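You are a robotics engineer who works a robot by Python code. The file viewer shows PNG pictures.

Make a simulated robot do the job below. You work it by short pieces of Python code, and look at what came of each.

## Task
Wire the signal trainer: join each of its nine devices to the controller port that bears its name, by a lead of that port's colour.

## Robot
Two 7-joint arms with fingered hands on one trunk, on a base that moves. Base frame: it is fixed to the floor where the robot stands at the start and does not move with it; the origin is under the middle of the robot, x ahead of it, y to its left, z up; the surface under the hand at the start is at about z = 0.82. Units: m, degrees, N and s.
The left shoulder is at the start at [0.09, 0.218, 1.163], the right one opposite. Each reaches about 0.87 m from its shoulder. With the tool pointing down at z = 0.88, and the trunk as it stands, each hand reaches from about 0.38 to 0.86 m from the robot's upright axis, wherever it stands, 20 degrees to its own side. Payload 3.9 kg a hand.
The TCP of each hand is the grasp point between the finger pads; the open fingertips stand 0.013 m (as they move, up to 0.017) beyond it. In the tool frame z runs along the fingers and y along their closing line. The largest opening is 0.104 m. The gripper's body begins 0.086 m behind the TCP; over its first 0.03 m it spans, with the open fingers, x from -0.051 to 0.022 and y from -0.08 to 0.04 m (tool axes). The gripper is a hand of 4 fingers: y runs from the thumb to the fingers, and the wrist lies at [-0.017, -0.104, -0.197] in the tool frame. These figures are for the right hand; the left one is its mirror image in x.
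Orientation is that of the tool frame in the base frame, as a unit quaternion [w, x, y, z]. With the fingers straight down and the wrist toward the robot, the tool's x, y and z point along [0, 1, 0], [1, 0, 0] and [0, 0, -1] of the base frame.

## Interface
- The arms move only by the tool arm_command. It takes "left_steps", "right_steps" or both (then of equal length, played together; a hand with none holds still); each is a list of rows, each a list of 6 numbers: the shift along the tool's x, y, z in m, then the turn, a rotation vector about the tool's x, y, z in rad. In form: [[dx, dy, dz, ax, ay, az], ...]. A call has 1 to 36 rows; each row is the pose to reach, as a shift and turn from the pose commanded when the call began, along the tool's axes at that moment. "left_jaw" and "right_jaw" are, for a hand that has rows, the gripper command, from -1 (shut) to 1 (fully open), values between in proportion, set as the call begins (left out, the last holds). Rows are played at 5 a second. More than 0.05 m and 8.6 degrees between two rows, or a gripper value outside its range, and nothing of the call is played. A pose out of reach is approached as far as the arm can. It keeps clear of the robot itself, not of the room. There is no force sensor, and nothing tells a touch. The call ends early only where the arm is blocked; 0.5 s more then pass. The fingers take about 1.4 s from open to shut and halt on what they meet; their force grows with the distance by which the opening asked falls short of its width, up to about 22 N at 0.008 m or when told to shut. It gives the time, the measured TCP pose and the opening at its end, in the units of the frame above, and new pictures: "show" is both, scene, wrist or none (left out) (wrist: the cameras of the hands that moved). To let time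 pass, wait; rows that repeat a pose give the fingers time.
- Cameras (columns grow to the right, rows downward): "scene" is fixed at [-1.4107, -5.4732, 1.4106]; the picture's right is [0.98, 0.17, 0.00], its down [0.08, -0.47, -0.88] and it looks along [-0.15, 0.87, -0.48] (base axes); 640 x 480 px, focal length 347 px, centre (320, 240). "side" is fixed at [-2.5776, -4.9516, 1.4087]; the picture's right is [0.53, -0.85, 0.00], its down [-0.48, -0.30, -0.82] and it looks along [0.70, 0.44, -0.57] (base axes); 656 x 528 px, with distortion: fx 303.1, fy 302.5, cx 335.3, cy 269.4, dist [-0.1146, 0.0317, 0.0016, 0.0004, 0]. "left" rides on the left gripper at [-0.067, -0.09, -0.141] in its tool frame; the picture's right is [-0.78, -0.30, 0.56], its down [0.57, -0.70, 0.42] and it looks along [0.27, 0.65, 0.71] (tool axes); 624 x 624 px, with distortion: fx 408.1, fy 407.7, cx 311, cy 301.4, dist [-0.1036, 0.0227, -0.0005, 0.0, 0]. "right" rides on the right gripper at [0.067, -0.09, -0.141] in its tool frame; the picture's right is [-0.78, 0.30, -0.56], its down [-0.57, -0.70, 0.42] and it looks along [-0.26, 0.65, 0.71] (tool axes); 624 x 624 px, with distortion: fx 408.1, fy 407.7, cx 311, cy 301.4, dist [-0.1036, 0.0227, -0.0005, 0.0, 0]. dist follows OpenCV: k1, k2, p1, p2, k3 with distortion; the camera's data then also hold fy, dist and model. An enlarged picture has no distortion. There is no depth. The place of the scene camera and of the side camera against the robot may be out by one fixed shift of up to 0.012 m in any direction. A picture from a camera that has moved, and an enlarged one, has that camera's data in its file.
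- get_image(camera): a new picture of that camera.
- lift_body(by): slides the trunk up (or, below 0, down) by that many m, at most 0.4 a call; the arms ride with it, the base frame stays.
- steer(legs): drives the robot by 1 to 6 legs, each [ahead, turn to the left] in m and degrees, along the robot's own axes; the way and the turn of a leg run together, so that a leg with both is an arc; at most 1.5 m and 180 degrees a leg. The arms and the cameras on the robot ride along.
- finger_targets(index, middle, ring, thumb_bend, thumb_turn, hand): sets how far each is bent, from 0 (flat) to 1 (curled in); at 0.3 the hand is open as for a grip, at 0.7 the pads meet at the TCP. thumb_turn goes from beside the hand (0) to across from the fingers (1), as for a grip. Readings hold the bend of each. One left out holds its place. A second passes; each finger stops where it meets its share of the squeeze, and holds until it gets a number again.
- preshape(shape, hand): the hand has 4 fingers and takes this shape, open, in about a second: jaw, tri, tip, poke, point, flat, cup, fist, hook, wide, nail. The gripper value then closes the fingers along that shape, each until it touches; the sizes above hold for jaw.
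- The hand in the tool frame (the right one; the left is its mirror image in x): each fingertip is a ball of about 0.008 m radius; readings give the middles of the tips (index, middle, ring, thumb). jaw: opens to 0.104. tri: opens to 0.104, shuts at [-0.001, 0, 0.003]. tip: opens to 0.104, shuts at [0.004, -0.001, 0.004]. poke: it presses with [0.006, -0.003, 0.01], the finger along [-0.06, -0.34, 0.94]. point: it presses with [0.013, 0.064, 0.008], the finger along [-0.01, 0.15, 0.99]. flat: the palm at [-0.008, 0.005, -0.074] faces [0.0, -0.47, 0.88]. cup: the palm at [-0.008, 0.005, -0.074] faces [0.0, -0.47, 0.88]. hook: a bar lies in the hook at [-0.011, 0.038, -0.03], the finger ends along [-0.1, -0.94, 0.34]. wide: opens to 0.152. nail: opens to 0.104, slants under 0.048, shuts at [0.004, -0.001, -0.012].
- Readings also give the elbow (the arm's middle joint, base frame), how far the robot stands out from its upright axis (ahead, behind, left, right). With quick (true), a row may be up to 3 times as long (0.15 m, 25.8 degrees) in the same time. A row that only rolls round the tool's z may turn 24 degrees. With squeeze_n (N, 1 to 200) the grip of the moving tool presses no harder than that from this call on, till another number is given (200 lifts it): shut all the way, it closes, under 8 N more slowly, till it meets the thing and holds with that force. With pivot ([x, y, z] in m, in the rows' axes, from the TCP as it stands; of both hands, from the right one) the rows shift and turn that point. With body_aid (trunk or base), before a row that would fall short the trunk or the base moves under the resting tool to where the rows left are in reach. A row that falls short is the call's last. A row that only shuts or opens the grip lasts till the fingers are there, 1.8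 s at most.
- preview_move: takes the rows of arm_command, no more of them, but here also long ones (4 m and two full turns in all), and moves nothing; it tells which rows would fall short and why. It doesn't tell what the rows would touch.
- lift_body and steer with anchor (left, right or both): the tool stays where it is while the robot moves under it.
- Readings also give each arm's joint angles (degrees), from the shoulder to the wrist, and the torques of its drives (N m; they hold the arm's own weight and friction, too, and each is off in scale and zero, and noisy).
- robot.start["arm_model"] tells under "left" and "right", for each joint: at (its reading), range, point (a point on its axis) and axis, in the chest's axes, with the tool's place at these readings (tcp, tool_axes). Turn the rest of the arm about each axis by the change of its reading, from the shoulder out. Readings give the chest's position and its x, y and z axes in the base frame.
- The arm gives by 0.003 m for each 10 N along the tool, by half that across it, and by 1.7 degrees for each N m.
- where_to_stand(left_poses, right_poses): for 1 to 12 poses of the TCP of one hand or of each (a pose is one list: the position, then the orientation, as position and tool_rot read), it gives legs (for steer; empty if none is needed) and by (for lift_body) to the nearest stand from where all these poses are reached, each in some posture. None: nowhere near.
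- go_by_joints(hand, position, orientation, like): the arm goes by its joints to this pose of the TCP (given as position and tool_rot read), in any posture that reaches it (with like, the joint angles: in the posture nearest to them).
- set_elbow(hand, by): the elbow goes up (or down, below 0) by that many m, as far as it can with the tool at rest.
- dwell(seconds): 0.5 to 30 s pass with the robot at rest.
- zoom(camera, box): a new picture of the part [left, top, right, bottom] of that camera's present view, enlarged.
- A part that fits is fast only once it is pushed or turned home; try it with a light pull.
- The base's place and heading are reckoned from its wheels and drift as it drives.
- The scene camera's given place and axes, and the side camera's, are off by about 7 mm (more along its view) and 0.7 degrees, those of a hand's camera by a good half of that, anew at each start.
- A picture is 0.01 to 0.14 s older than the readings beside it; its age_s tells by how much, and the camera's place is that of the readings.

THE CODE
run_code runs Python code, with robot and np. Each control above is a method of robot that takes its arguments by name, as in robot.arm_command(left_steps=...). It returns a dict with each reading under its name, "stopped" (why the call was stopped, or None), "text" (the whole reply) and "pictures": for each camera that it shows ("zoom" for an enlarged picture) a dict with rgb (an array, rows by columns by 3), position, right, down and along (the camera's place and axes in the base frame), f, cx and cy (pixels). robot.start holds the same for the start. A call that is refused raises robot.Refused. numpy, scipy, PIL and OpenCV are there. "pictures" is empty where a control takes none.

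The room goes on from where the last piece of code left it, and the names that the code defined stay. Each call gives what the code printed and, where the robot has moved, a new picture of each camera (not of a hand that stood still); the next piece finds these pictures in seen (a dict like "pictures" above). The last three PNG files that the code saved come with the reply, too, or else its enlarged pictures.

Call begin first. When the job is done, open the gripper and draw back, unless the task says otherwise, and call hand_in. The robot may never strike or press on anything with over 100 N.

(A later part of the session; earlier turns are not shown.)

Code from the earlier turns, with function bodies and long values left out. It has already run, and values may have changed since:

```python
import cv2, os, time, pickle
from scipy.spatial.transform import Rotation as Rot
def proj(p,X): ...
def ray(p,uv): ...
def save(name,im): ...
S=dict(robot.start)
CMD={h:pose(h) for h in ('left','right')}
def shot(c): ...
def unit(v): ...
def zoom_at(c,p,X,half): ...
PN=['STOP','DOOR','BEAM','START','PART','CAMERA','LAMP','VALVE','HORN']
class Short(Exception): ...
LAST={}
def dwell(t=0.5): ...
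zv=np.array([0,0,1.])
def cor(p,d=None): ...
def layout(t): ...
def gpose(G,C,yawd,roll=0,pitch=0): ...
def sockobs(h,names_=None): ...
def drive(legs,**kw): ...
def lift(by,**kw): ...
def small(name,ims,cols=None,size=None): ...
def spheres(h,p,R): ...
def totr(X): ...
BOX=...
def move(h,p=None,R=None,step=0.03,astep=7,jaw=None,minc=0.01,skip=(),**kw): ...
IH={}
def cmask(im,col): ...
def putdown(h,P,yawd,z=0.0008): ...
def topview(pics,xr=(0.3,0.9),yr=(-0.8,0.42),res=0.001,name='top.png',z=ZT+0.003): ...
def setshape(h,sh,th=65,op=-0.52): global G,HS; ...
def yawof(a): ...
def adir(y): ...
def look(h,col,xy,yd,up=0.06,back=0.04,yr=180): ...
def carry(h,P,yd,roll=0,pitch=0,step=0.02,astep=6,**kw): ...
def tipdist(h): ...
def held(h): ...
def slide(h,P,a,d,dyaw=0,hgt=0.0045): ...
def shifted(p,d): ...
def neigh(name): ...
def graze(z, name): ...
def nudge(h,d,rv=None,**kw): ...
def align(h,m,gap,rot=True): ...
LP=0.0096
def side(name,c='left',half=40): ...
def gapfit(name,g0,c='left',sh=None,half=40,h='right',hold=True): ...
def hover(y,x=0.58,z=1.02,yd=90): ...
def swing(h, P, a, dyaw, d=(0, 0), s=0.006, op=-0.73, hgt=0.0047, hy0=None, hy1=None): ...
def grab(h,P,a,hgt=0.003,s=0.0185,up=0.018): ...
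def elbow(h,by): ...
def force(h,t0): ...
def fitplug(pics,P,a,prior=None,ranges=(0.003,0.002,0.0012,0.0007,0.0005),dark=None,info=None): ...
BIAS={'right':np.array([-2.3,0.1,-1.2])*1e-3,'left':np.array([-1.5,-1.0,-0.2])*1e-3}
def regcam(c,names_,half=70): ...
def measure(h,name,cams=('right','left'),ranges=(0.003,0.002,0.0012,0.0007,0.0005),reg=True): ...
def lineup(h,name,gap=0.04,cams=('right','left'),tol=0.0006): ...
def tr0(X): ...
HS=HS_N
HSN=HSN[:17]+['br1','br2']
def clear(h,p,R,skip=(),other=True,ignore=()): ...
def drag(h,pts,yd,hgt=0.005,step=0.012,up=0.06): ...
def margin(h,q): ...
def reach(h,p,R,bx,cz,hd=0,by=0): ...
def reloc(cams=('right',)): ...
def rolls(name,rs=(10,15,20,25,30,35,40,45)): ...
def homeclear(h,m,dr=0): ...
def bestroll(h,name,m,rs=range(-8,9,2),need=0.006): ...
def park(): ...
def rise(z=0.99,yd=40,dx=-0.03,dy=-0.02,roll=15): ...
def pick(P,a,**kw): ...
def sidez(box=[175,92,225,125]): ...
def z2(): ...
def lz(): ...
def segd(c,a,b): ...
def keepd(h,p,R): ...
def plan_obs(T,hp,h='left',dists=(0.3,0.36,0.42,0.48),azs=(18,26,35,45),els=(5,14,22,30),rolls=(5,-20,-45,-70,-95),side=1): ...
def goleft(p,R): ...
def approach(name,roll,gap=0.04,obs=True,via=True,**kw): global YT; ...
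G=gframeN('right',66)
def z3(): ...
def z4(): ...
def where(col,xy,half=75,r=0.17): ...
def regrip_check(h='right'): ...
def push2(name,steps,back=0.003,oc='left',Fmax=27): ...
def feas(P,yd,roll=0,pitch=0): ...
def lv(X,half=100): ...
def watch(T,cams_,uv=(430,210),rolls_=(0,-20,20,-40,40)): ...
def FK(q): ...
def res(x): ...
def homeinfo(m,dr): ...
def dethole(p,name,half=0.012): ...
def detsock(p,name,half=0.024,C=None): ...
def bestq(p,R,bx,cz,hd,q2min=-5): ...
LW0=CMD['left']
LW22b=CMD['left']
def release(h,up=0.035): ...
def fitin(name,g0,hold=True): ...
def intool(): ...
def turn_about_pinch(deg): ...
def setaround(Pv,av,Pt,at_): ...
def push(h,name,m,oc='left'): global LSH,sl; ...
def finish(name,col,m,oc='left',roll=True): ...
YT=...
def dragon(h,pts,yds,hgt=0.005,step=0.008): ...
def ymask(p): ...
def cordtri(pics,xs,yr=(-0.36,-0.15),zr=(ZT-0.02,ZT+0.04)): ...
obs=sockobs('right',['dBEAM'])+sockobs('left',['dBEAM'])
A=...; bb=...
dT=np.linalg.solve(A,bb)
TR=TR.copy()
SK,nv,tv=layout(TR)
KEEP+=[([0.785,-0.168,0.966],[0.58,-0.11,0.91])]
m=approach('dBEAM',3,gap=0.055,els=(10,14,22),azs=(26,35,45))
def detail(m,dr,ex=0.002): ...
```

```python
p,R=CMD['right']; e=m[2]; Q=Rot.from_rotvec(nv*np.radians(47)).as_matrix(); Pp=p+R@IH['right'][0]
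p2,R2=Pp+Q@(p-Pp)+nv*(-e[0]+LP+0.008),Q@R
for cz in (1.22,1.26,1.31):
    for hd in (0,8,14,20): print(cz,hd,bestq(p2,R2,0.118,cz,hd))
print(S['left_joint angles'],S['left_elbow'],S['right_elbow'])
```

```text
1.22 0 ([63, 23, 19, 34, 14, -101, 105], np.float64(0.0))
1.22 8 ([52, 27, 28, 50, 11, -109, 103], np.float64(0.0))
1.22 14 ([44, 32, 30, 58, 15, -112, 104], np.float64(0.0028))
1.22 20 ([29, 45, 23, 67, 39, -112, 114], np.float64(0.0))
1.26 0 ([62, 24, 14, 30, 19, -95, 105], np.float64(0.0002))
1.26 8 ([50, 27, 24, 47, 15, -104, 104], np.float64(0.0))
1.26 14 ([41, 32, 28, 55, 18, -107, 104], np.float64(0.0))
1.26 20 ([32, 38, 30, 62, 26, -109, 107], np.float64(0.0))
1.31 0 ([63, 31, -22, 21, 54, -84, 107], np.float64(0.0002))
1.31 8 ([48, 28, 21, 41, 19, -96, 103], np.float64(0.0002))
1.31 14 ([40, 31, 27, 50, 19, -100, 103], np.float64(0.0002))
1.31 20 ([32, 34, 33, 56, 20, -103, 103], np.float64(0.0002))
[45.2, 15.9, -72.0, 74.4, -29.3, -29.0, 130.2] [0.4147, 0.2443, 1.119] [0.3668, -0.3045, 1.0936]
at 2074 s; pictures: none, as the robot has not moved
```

```python
goleft(*LW0); dwell()
carry('right',SK['dBEAM']-nv*0.11+[0,0,0.02],YT+10,roll=25); held('right')
lift(-0.02,anchor='right')
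drive([[0,12]],anchor='right'); held('right')
def reloc1(name='dBEAM'):
    global TR,SK,nv,tv
    obs=[(o,0.001) for o in sockobs('right',[name])]+[(o,0.002) for o in sockobs('left',[name])]
    A=np.diag([1/0.005**2,1/0.005**2,1/0.001**2]); bb=np.zeros(3)
    for (p,n,uv),sg in obs:
        d=ray(p,uv)[1]; M=(np.eye(3)-np.outer(d,d))/sg**2; A+=M; bb+=M@(p['position']-SK[n])
    dT=np.linalg.solve(A,bb); print(len(obs),dT*1000)
    TR=TR.copy(); TR[:3]+=dT; SK,nv,tv=layout(TR); BIAS['right']=np.zeros(3); BIAS['left']=np.zeros(3)
reloc1()
m=approach('dBEAM',50,gap=0.055,els=(5,10,14,22),azs=(18,26,35))
print(m[2]*1000,m[3])
for dr in (-4,0,4): print(detail(m,dr))
```

```text
right at [ 0.7133 -0.3809  0.9772] err mm [-0.6 -0.8  2.6] deg [ 0.3  0.  -0.1] w 0.0039 q [23.4, 23.5, -1.7, 88.8, 9.8, -105.7, 108.2] elbow z 1.0825
chest [0.1168, -0.0008, 1.2933] None
base [0.1138, -0.0047, 11.9] None [0.1181, -0.0008, 1.2945]
2 [2.2809 1.1533 0.0823]
right at [ 0.7584 -0.3651  0.9554] err mm [-2.4  1.7 -1.5] deg [ 0.1 -0.1  0.2] w 0.0037 q [21.6, 32.6, 18.7, 79.2, 34.3, -109.1, 114.2] elbow z 1.0846
obs [ 1.64  0.42 35.    5.    5.  ] [ 0.7318 -0.1357  0.9961] [ 29.  -4. -43.  60. -48.  18.  60.]
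tip(depth,right,up) [-58.67  -2.85  -1.53] axis(r,u) [2.7 1.6] inl 103 td 25.0 tool [18.3 -9.4 -4.1] [ 0.885 -0.366  0.287]  r:[-0.2  0.8  0.3]1 l:[-0.4 -0.6  2.3]1
tip(depth,right,up) [-53.97   0.68   0.69] axis(r,u) [0.  0.4] inl 104 td 25.0 tool [17.5 -9.7 -2.6] [ 0.885 -0.369  0.283]  r:[-0.1  0.3  0.1]1 l:[-0.3 -0.6  2.4]1
tip(depth,right,up) [-54.16   0.57   0.65] axis(r,u) [0.  0.4] inl 101 td 25.0 tool [ 18.9 -10.4  -2.8] [ 0.885 -0.369  0.283]  r:[-0.2  0.4  0.1]1 l:[-0.3 -0.6  2.4]1
tip(depth,right,up) [-55.07  -1.11  -0.07] axis(r,u) [0.1 0.2] inl 100 td 25.0 tool [17.6 -8.6 -4.9] [ 0.886 -0.366  0.286]  r:[-0.2  1.3  0.5]1 l:[-0.3 -0.6  2.4]1
tip(depth,right,up) [-54.8    0.06  -0.29] axis(r,u) [0.1 0.2] inl 102 td 25.0 tool [18.8 -9.6 -3.1] [ 0.886 -0.367  0.285]  r:[-0.4  0.7  0.3]1 l:[-0.3 -0.6  2.4]1
[-54.7979   0.0585  -0.2866] [0.0505 0.244 ]
(-4, (0.0055, 'cam', 'back'), 'camplug', np.float64(0.025), 'imcp', 'cord', np.float64(0.029), ({'cam': [0.072, 0.257, 0.268], 'tip_': [0.026, 0.184, 0.137], 'idip': [0.012, 0.232, 0.088], 'rpip': [-0.03, 0.221, 0.112]}, [38.0, 39.0, 6.0, 54.0, 35.0, -100.0, 111.0], np.float64(0.0002), array([ 0.46, -0.32,  1.15])))
(0, (0.0055, 'cam', 'back'), 'camplug', np.float64(0.019), 'imcp', 'cord', np.float64(0.023), ({'cam': [0.072, 0.269, 0.264], 'tip_': [0.026, 0.187, 0.138], 'idip': [0.012, 0.231, 0.086], 'rpip': [-0.03, 0.221, 0.111]}, [40.0, 39.0, 7.0, 51.0, 38.0, -100.0, 109.0], np.float64(0.0002), array([ 0.47, -0.32,  1.15])))
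(4, (0.0055, 'cam', 'back'), 'camplug', np.float64(0.014), 'imcp', 'cord', np.float64(0.018), ({'cam': [0.072, 0.279, 0.259], 'tip_': [0.026, 0.189, 0.139], 'idip': [0.012, 0.23, 0.084], 'rpip': [-0.03, 0.222, 0.11]}, [41.0, 40.0, 8.0, 46.0, 41.0, -100.0, 107.0], np.float64(0.0002), array([ 0.47, -0.32,  1.16])))
at 2095 s; pictures: scene, right, left, side, a.png
```

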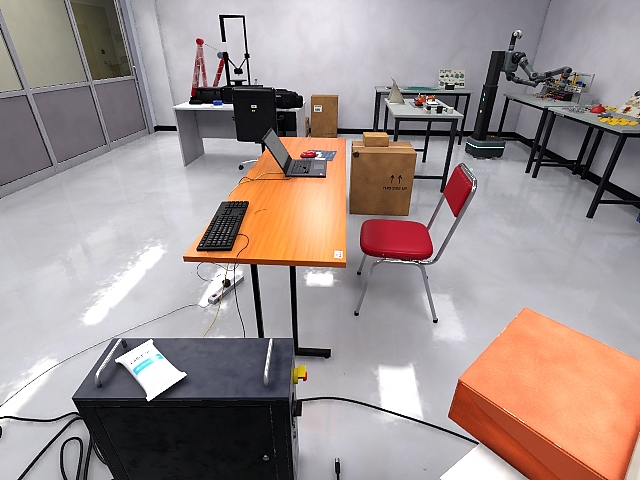

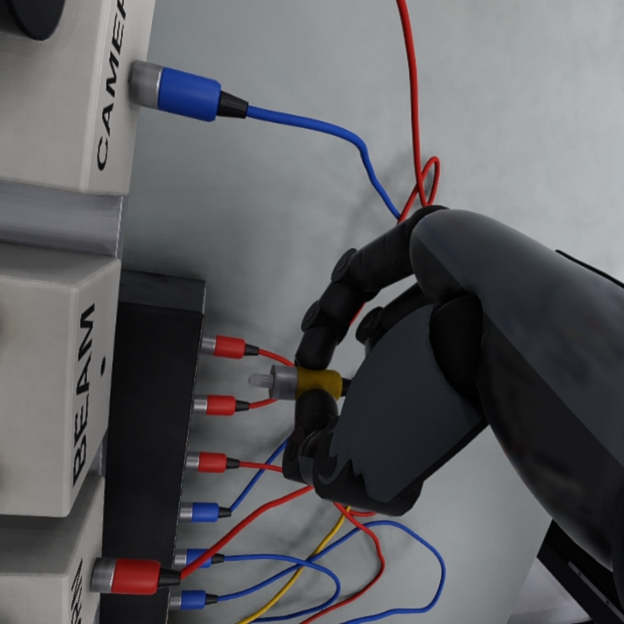

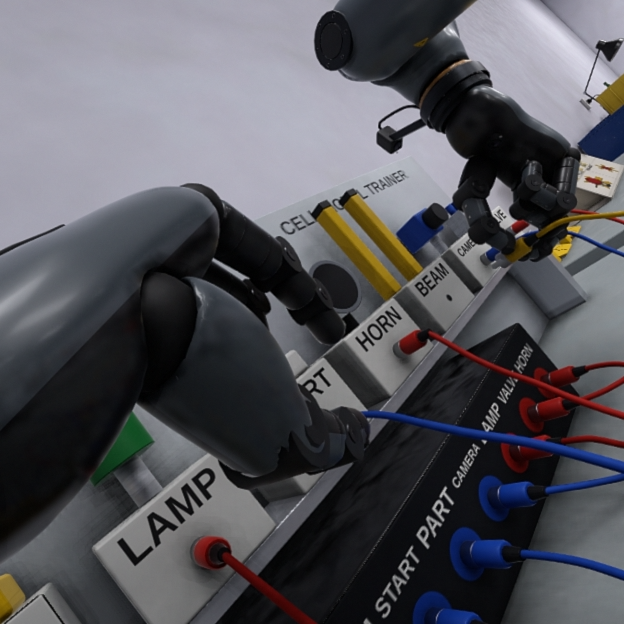

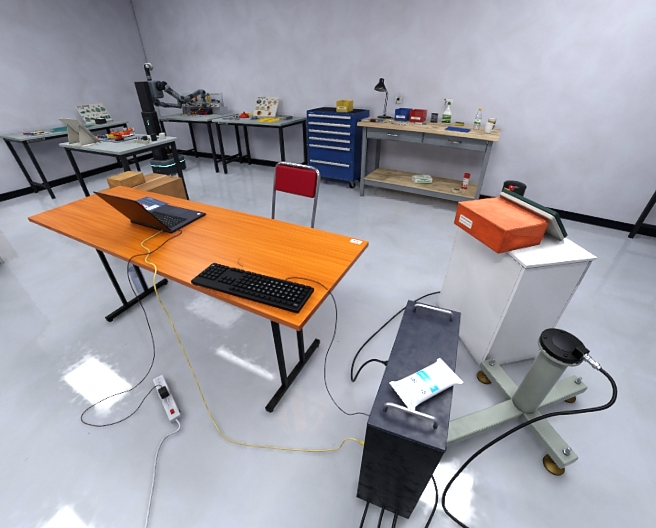

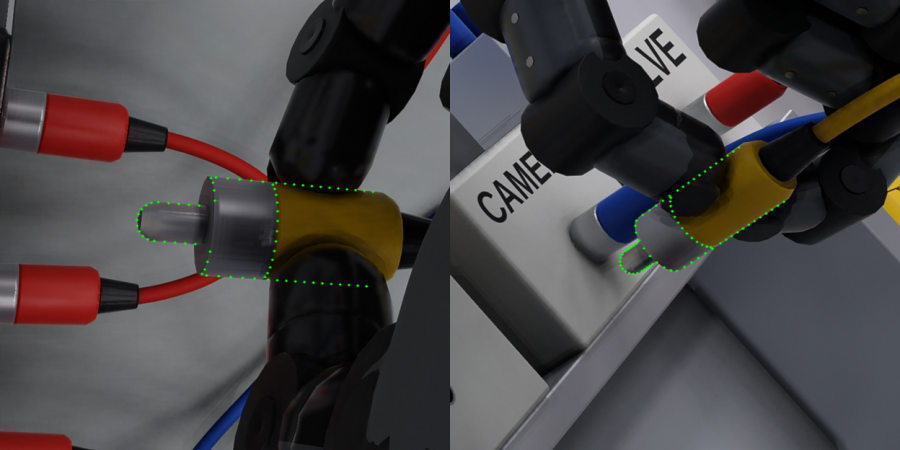

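```python
p,R=CMD['right']; c,r=spheres('right',p,R); u=c[HSN.index('cam')]-m[0]; u=unit(u-nv*(u@nv))
nudge('right',np.zeros(3),np.cross(nv,u)*np.radians(2.2),astep=2,minc=0.001); dwell()
for k in range(6):
    m=measure('right','dBEAM'); P,a,e,ang,i=m
    if i<60: raise Short('poor fit')
    if LAST['regok'] and np.hypot(e[1],e[2])<0.0006: break
    align('right',(P,a,e*([1,0.65,0.65] if np.hypot(e[1],e[2])<0.0015 else 1),ang,i),0.055,rot=False); held('right')
print(detail(m,0)); small('a.png',LAST['meas'],size=450)
```

```text
tip(depth,right,up) [-55.83  -0.07   0.48] axis(r,u) [1.  2.1] inl 97 td 25.0 tool [19.5 -9.9 -3.1] [ 0.886 -0.367  0.283]  r:[-1.7  0.5 -0.1]1 l:[-0.3 -0.6  2.4]1
(0, (0.0085, 'ipip', 'shelf'), 'camplug', np.float64(0.018), 'imcp', 'cord', np.float64(0.022), ({'cam': [0.067, 0.269, 0.264], 'tip_': [0.027, 0.186, 0.138], 'idip': [0.013, 0.23, 0.085], 'rpip': [-0.03, 0.22, 0.108]}, [37.0, 38.0, 9.0, 54.0, 38.0, -99.0, 110.0], np.float64(0.0002), array([ 0.46, -0.32,  1.14])))
at 2096 s; pictures: scene, side, a.png
```

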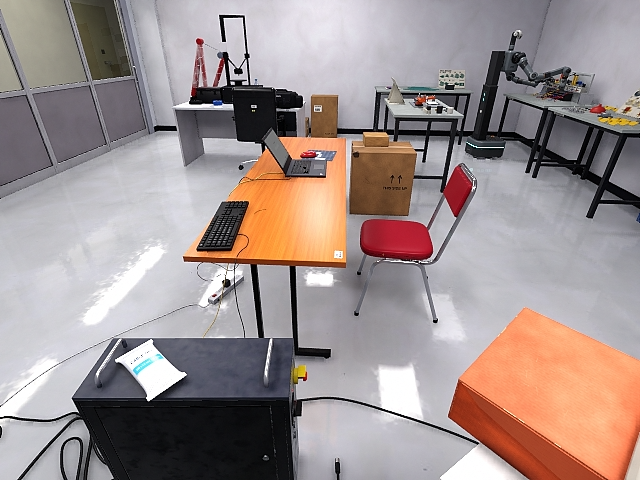

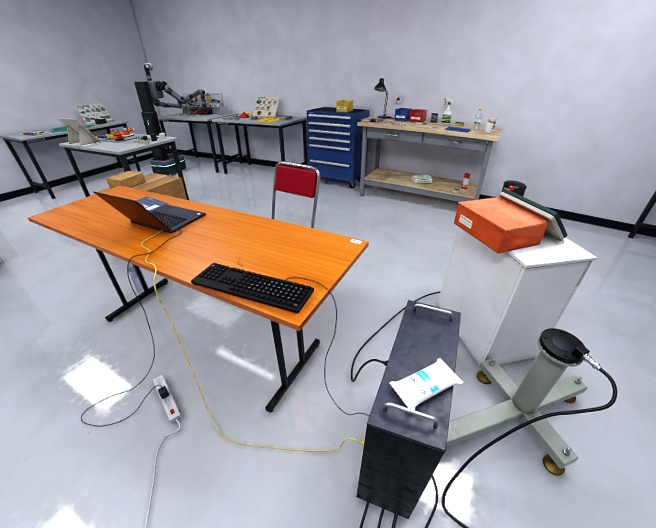

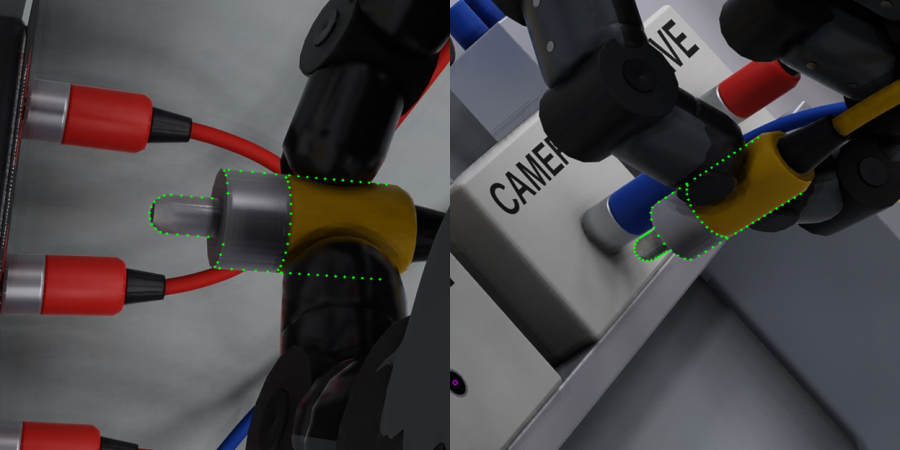

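```python
finish('dBEAM','y',m,roll=False)
```

```text
3.5/0.0:3.0 F[ 4  1 -1] | 8.0/0.3:5.7 F[ 8  2 -1] | 12.0/1.0:8.5 F[14  1 -1] | 14.5/1.8:12.3 F[12  2 -1] | 16.5/1.8:12.3 F[16  2 -1] | 18.5/1.8:12.6 F[19  3 -1] | 11.5/0.9:12.3 F[ 4  0 -2] | 9.5/0.9:10.6 F[-2  1 -1] | 7.5/0.9:9.9 F[-5  0  0] | 10.0/0.9:10.0 F[ 3  1 -1] click True
release [0.0155, 0.0185]
at 2117 s; pictures: scene, right, side, a.png
```

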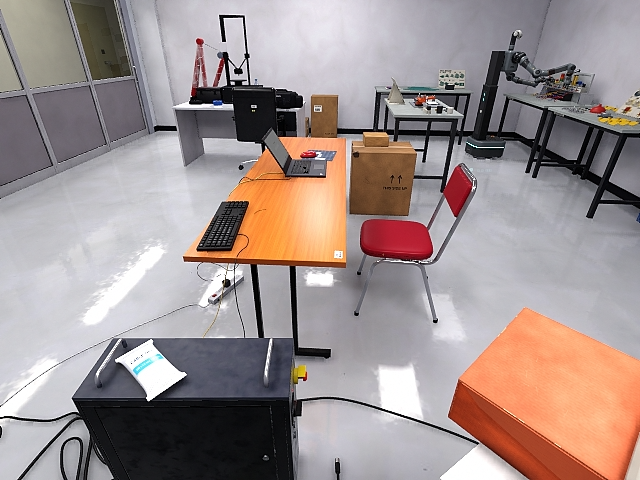

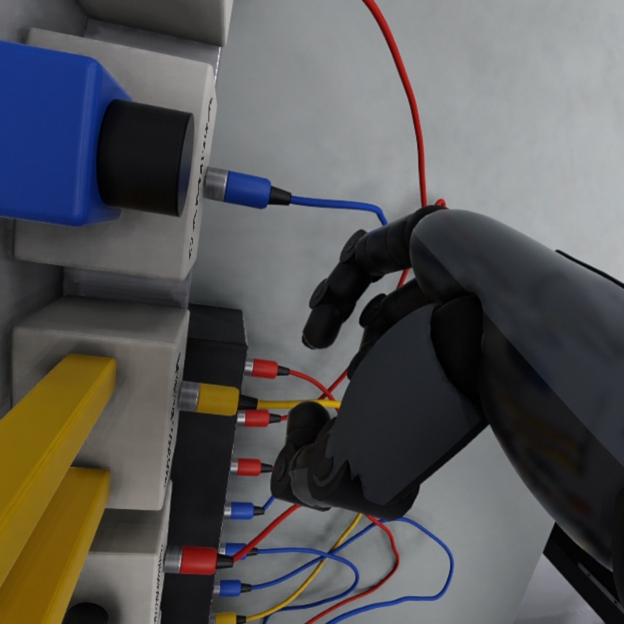

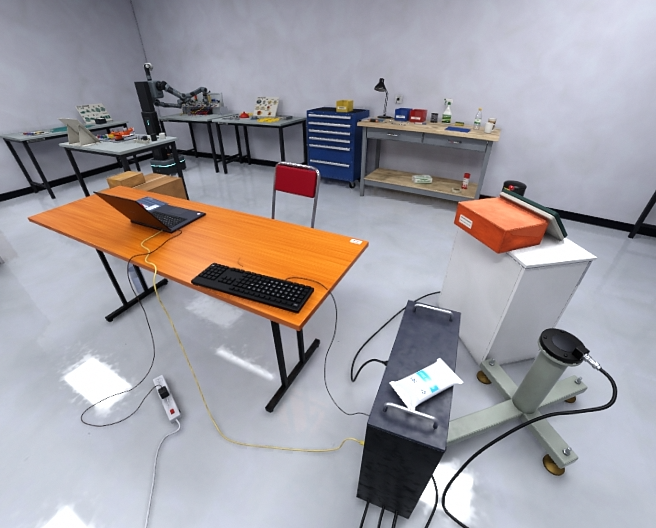

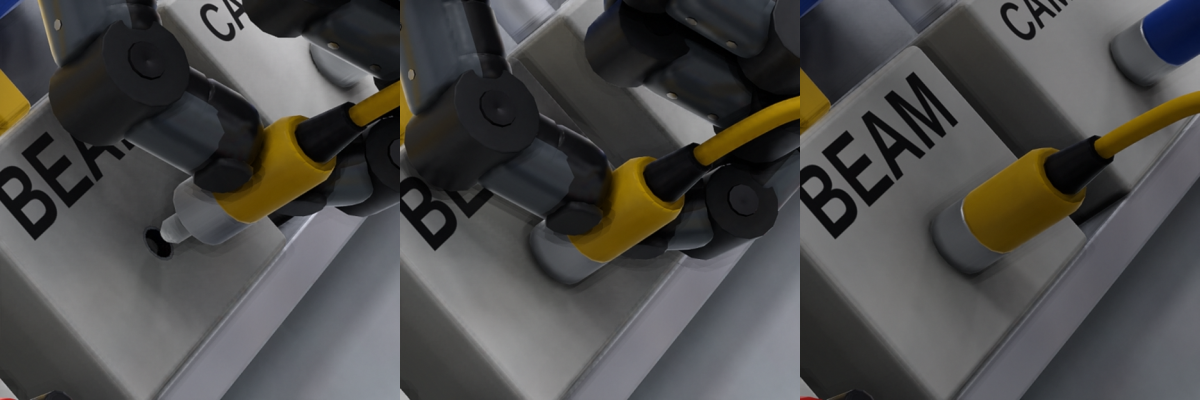

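```python
KEEP+=[([0.803,-0.367,0.966],[0.68,-0.37,0.95])]
goleft(*LW0); dwell()
def campose(depth,t,hgt,roll=20,yd=None):
    p,R=gpose(G,[0,0,0],YT if yd is None else yd,roll=roll); X=SK['pPART']+nv*depth+tv*t+zv*hgt
    return X-R@np.array([0.067,-0.09,-0.141]),R
VIEW={}
def seat(names,c='right'):
    s_=cor(shot(c))
    for n in names:
        X=SK[n]-nv*0.012; uv=proj(s_,X)
        if not (20<uv[0]<604 and 20<uv[1]<604): print('out',n); continue
        z=zoom_at(c,s_,X,52); im=z['rgb']; d=np.linalg.norm(X-s_['position']); h=int(min(311,0.026/d*z['f'])); u=proj(z,X).round().astype(int)
        im=cv2.getRectSubPix(im,(2*h,2*h),(float(u[0]),float(u[1]))); im=np.ascontiguousarray(cv2.resize(im,(300,300),interpolation=cv2.INTER_CUBIC))
        im=(255*(im/255.)**0.7).astype(np.uint8); cv2.putText(im,n,(150,22),0,0.6,(0,255,0),2); VIEW[n]=im
def sheet(fn,names):
    ims=[VIEW.get(n,np.zeros((300,300,3),np.uint8)) for n in names]; save(fn,np.vstack([np.hstack(ims[i:i+3]) for i in range(0,len(ims),3)]))
p,R=CMD['right']; move('right',p-nv*0.03+zv*0.03,R,verbose=False)
print(totr(SK['pPART']),totr(SK['dBEAM']))
for t,names in ((0.30,['dBEAM','dCAMERA','dVALVE']),(0.10,['dHORN','dSTART'])):
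    p,R=campose(0.026,t,0.325,roll=25); print(clear('right',p,R),keepd('right',p,R))
    move('right',p,R,minc=0.012,verbose=False); dwell(); seat(names)
sheet('a.png',['dSTART','dHORN','dBEAM','dCAMERA','dVALVE','x'])
```

```text
[0. 0. 0.] [0.035 0.2   0.105]
(0.012, 'tip_', 'camera') 0.04630528616337061
(0.0191, 'itip', 'dev') 0.0467921692529614
at 2126 s; pictures: scene, right, left, side, a.png
```

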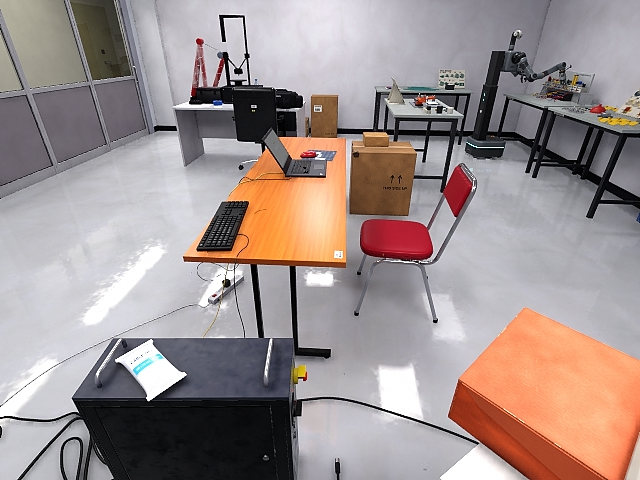

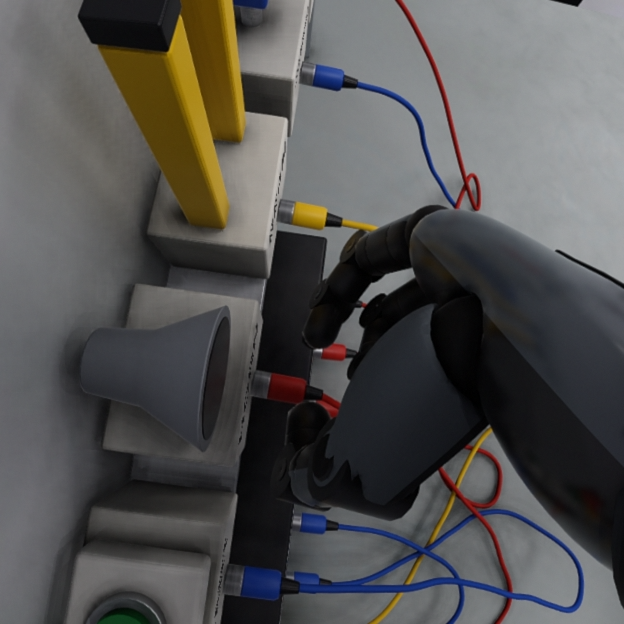

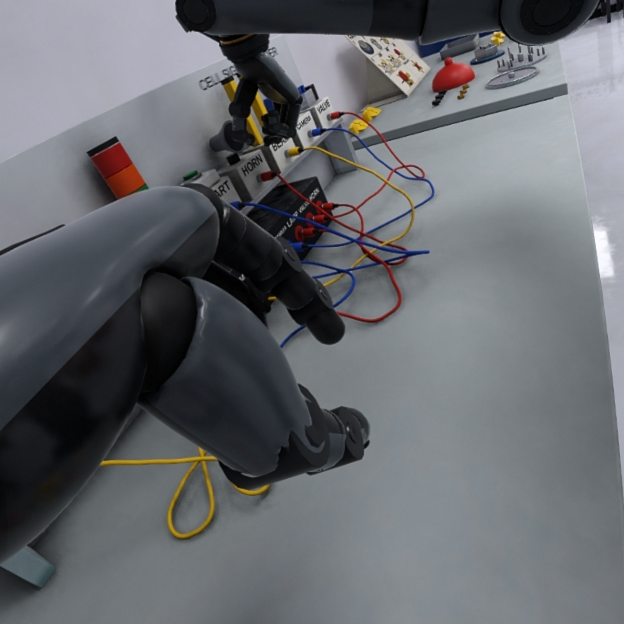

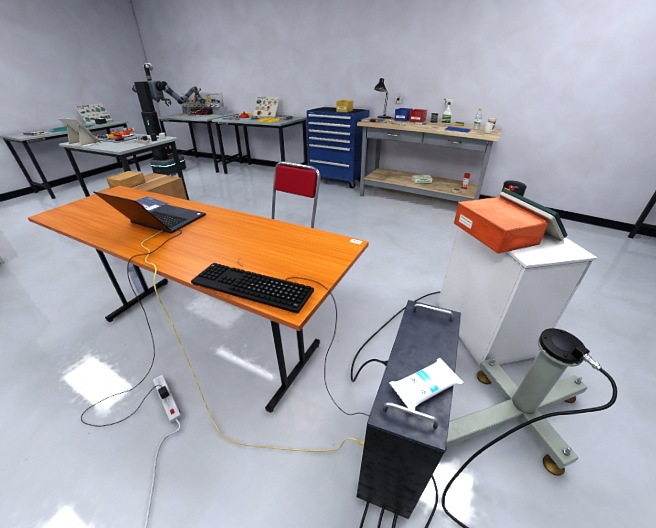

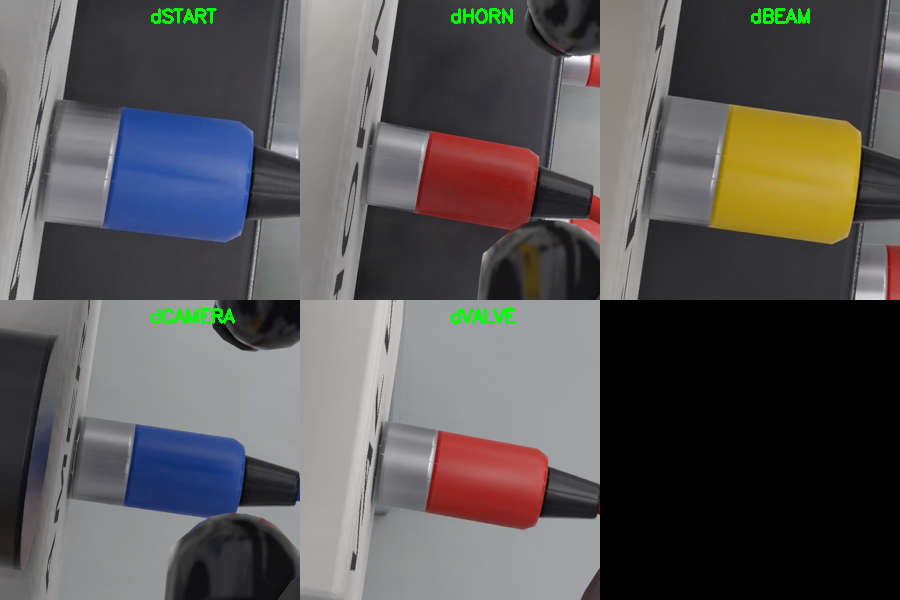

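```python
goleft(*LW22b); dwell()
plan=[(-0.008,0.16,['pHORN','pVALVE']),(-0.008,0.04,['pLAMP','pCAMERA','pSTART']),(-0.008,-0.07,['pPART','pDOOR','pSTOP']),(-0.008,-0.14,['pBEAM']),(0.018,-0.16,['dLAMP','dSTOP']),(0.018,-0.30,['dPART','dDOOR'])]
for dp,t,names in plan:
    try:
        p,R=campose(dp,t,0.335,roll=25); print(names,clear('right',p,R),round(keepd('right',p,R),3))
        move('right',p,R,minc=0.014,verbose=False); dwell(); seat(names)
    except Short as e: print('skip',names,str(e)[:200])
sheet('a.png',['p'+n for n in PN]); sheet('b.png',['dDOOR','dPART','dSTOP','dLAMP','x','x'])
```

```text
['pHORN', 'pVALVE'] (0.0452, 'idip', 'dBEAM') 0.046
['pLAMP', 'pCAMERA', 'pSTART'] (0.0488, 'idip', 'dHORN') 0.051
['pPART', 'pDOOR', 'pSTOP'] (0.0519, 'tip_', 'lamp') 0.053
['pBEAM'] (0.0452, 'idip', 'dLAMP') 0.048
['dLAMP', 'dSTOP'] (0.0292, 'ttip', 'stopb') 0.047
['dPART', 'dDOOR'] (0.0241, 'tip_', 'part') 0.053
at 2141 s; pictures: scene, right, left, side, a.png, b.png
```

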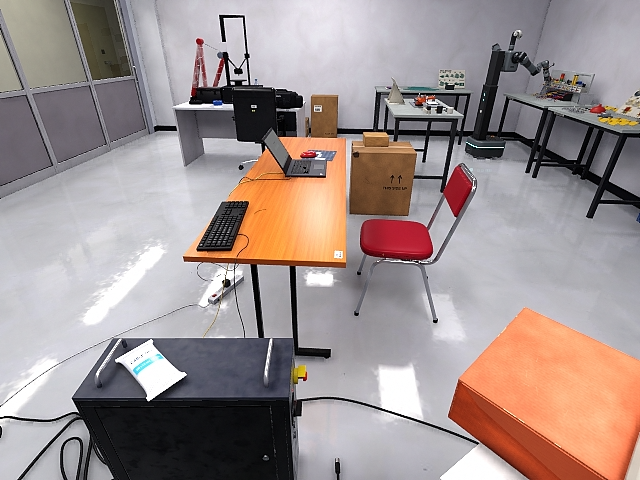

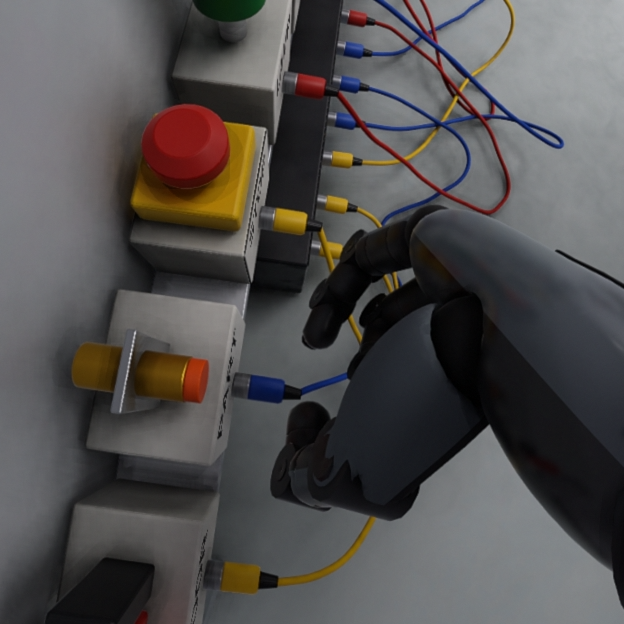

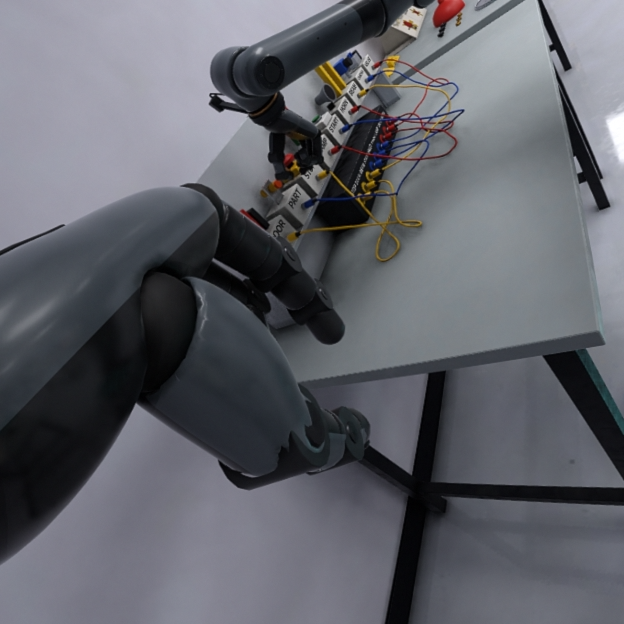

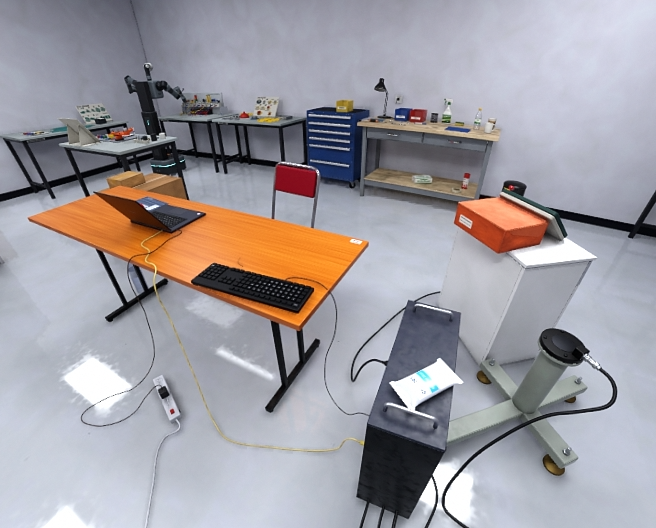

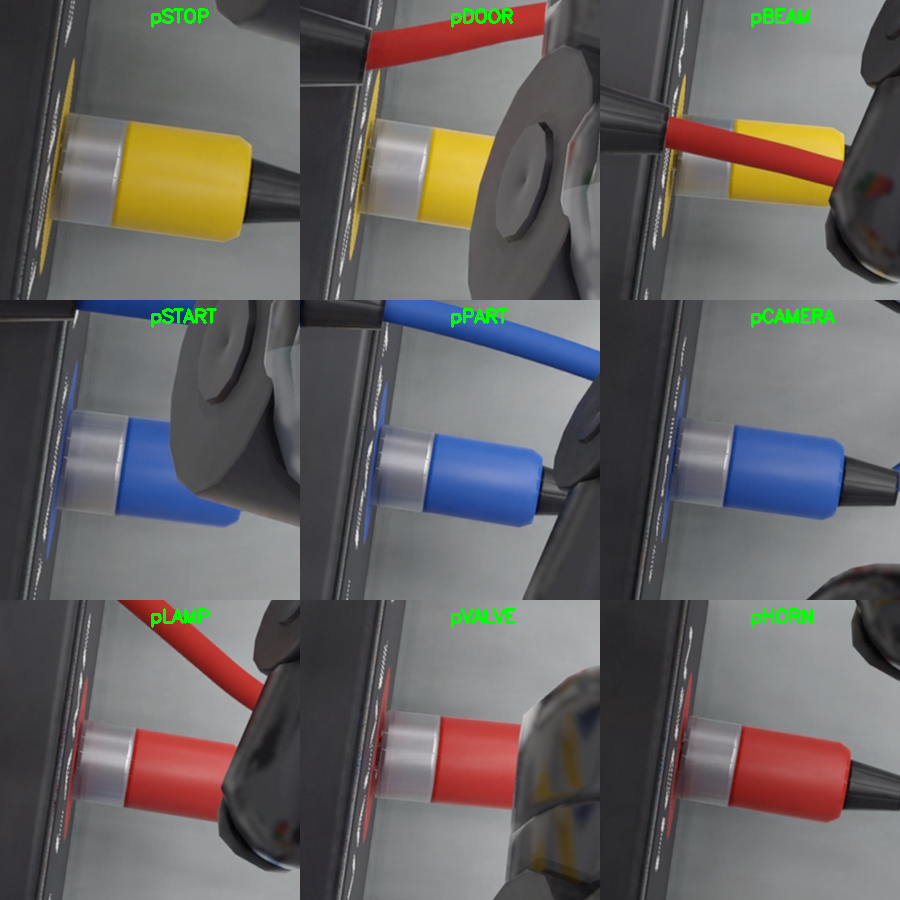

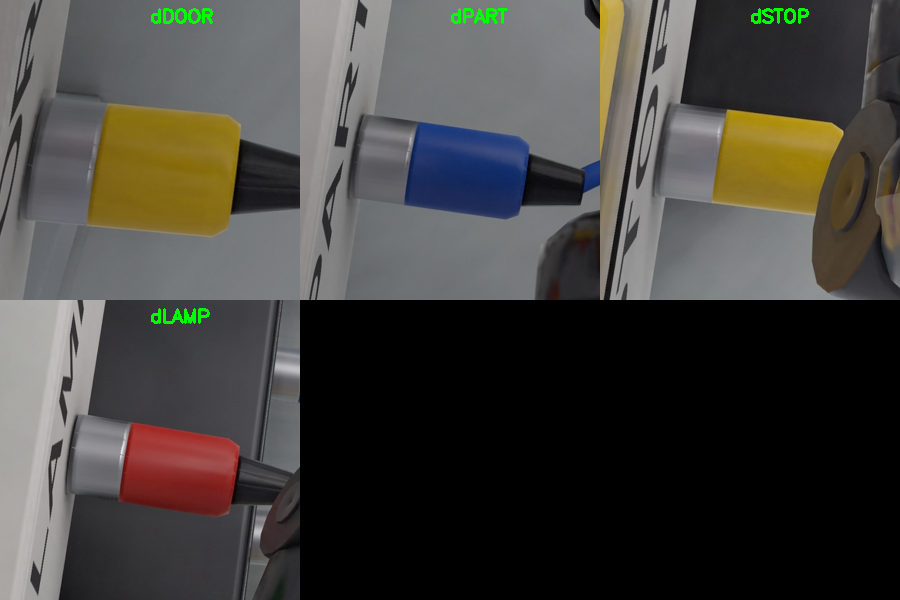

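```python
p,R=campose(-0.02,-0.25,0.335,roll=25); move('right',p,R,minc=0.014,verbose=False)
s1=hover(-0.07,x=0.64,z=1.03,yd=70); s1=cor(s1)
z1=zoom_at('right',s1,[0.70,0.04,0.83],130)['rgb']; z2=zoom_at('right',s1,[0.705,0.02,0.83],55)['rgb']
s2=cor(hover(-0.30,x=0.64,z=1.04,yd=70))
z3=zoom_at('right',s2,[0.68,-0.22,0.85],130)['rgb']; z4=zoom_at('right',s2,[0.66,-0.14,0.85],130)['rgb']
p,R=campose(-0.004,0.21,0.335,roll=25); move('right',p-nv*0.04,R,minc=0.014,verbose=False); move('right',p,R,minc=0.014,verbose=False); dwell()
s3=cor(shot('right')); z5=zoom_at('right',s3,SK['pVALVE']-nv*0.012,55)['rgb']
small('a.png',[z1,z2],size=620); small('b.png',[z3,z4],size=620); small('c.png',[z5,s2['rgb']],size=620)
```

```text
at 2153 s; pictures: scene, right, side, a.png, b.png, c.png
```

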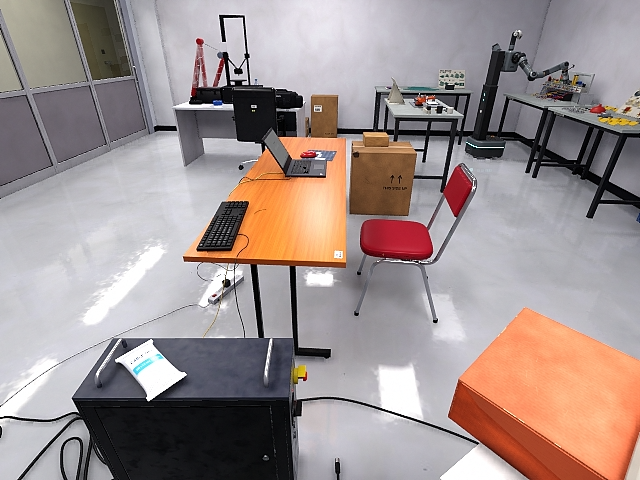

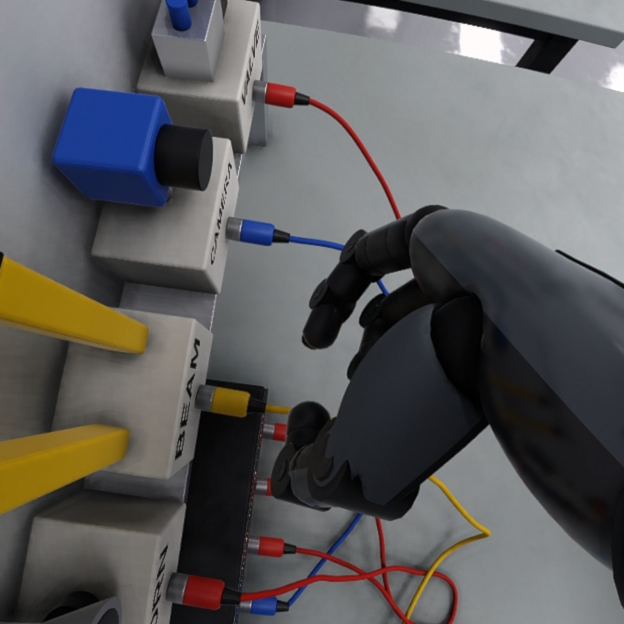

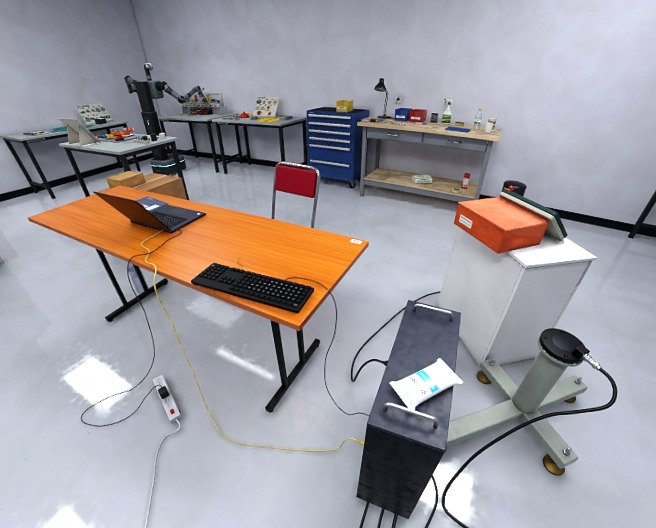

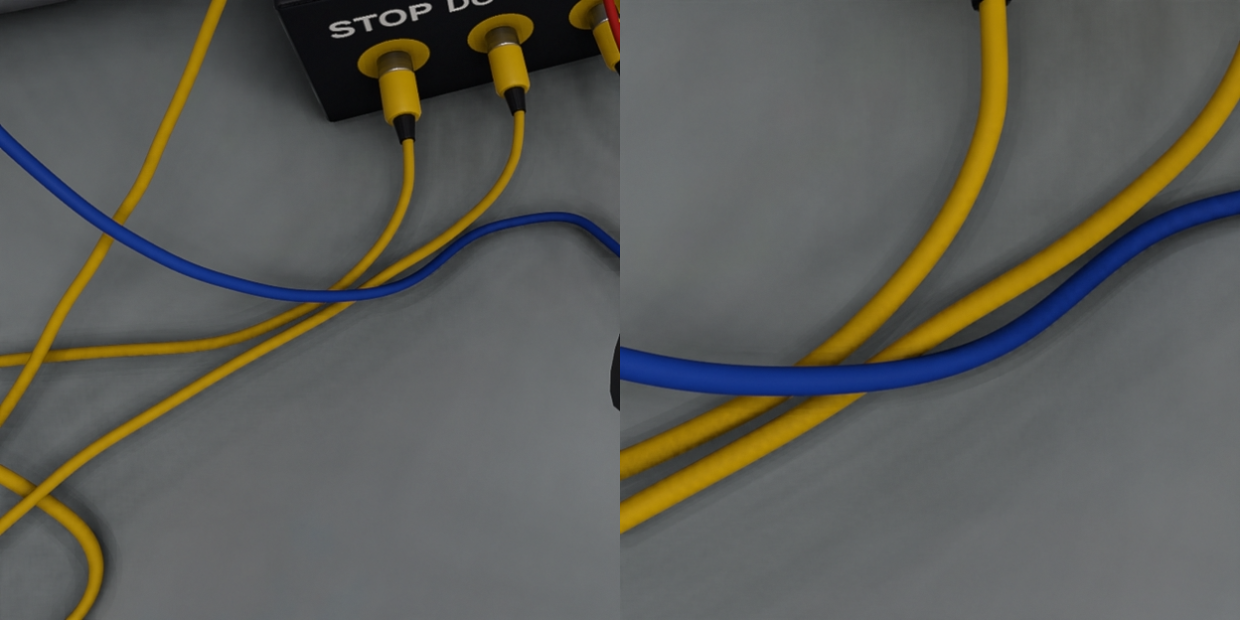

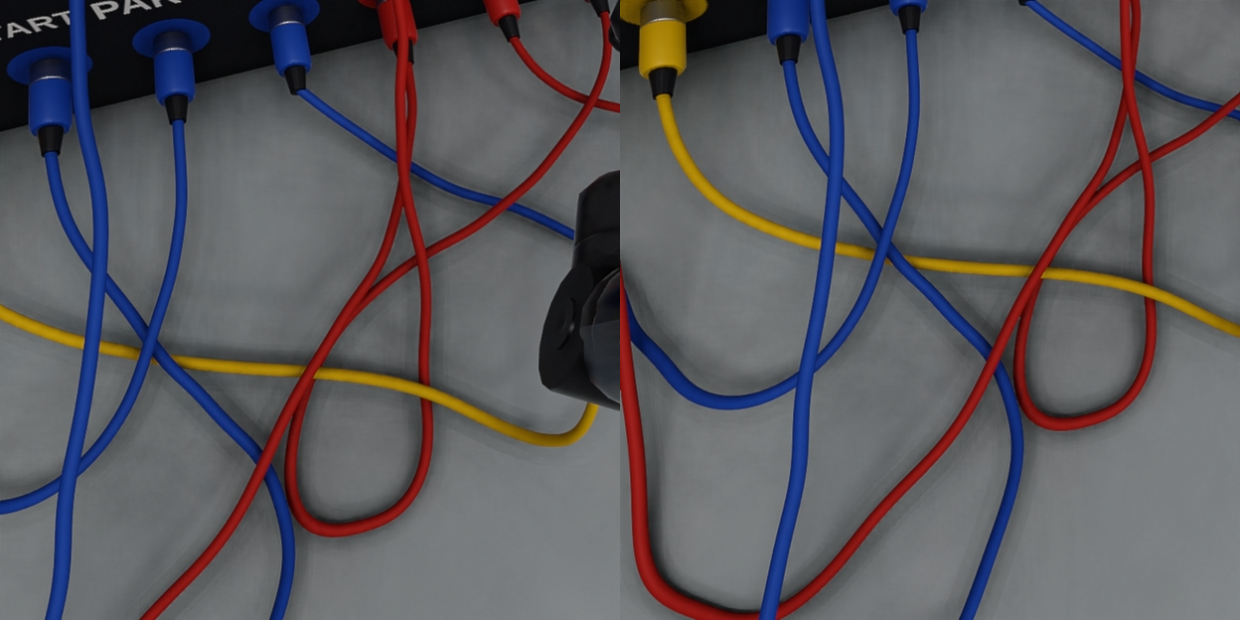

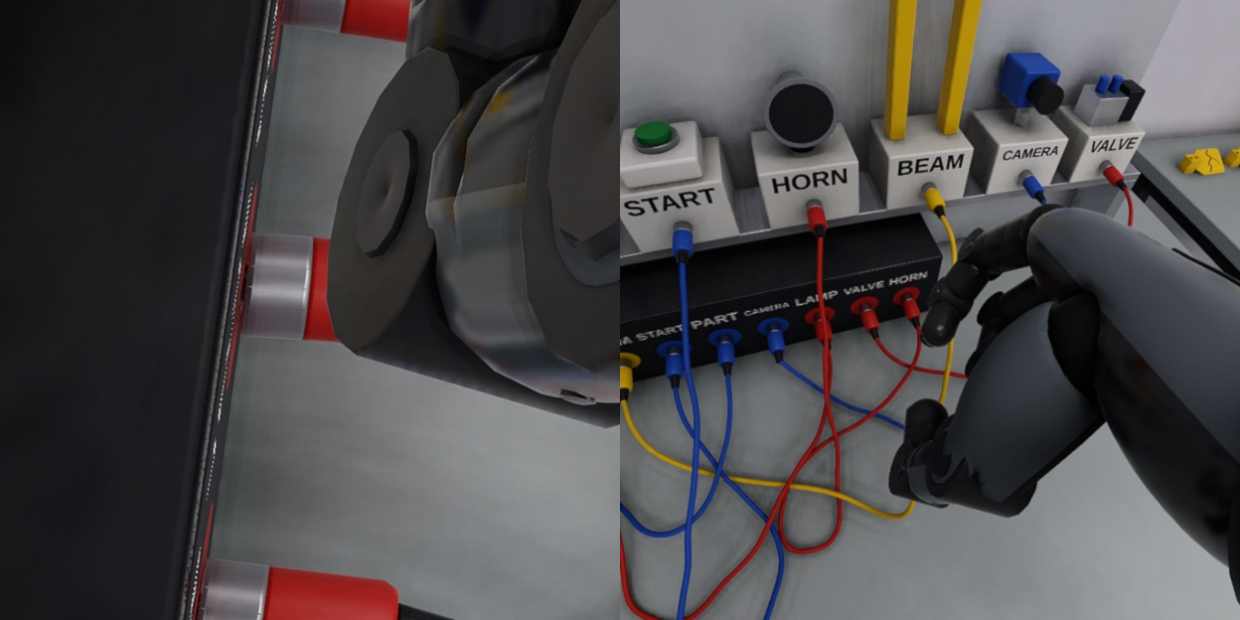

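```python
ims=[]; PICS={n:[] for n in ('pLAMP','pVALVE','pHORN')}
for t,dp in ((0.10,-0.003),(0.0,-0.003)):
    p,R=campose(dp,t,0.325,roll=25); move('right',p,R,minc=0.014,verbose=False); dwell()
    s_=cor(shot('right')); row=[]
    for n in PICS:
        z=zoom_at('right',s_,SK[n]-nv*0.012,52); PICS[n].append(z)
        dd=np.arange(0.008,-0.042,-0.000125); tt=np.arange(0.016,-0.016,-0.000125)
        X=SK[n]+nv*dd[None,:,None]+tv*tt[:,None,None]; uv=proj(z,X).astype(np.float32)
        im=cv2.remap(z['rgb'],uv[...,0],uv[...,1],cv2.INTER_CUBIC); im=(255*(im/255.)**0.7).astype(np.uint8); cv2.putText(im,n,(200,20),0,0.6,(0,255,0),2); row.append(im)
    ims.append(np.vstack(row[::-1]))
save('a.png',np.hstack(ims))
```

```text
at 2157 s; pictures: scene, right, side, a.png
```

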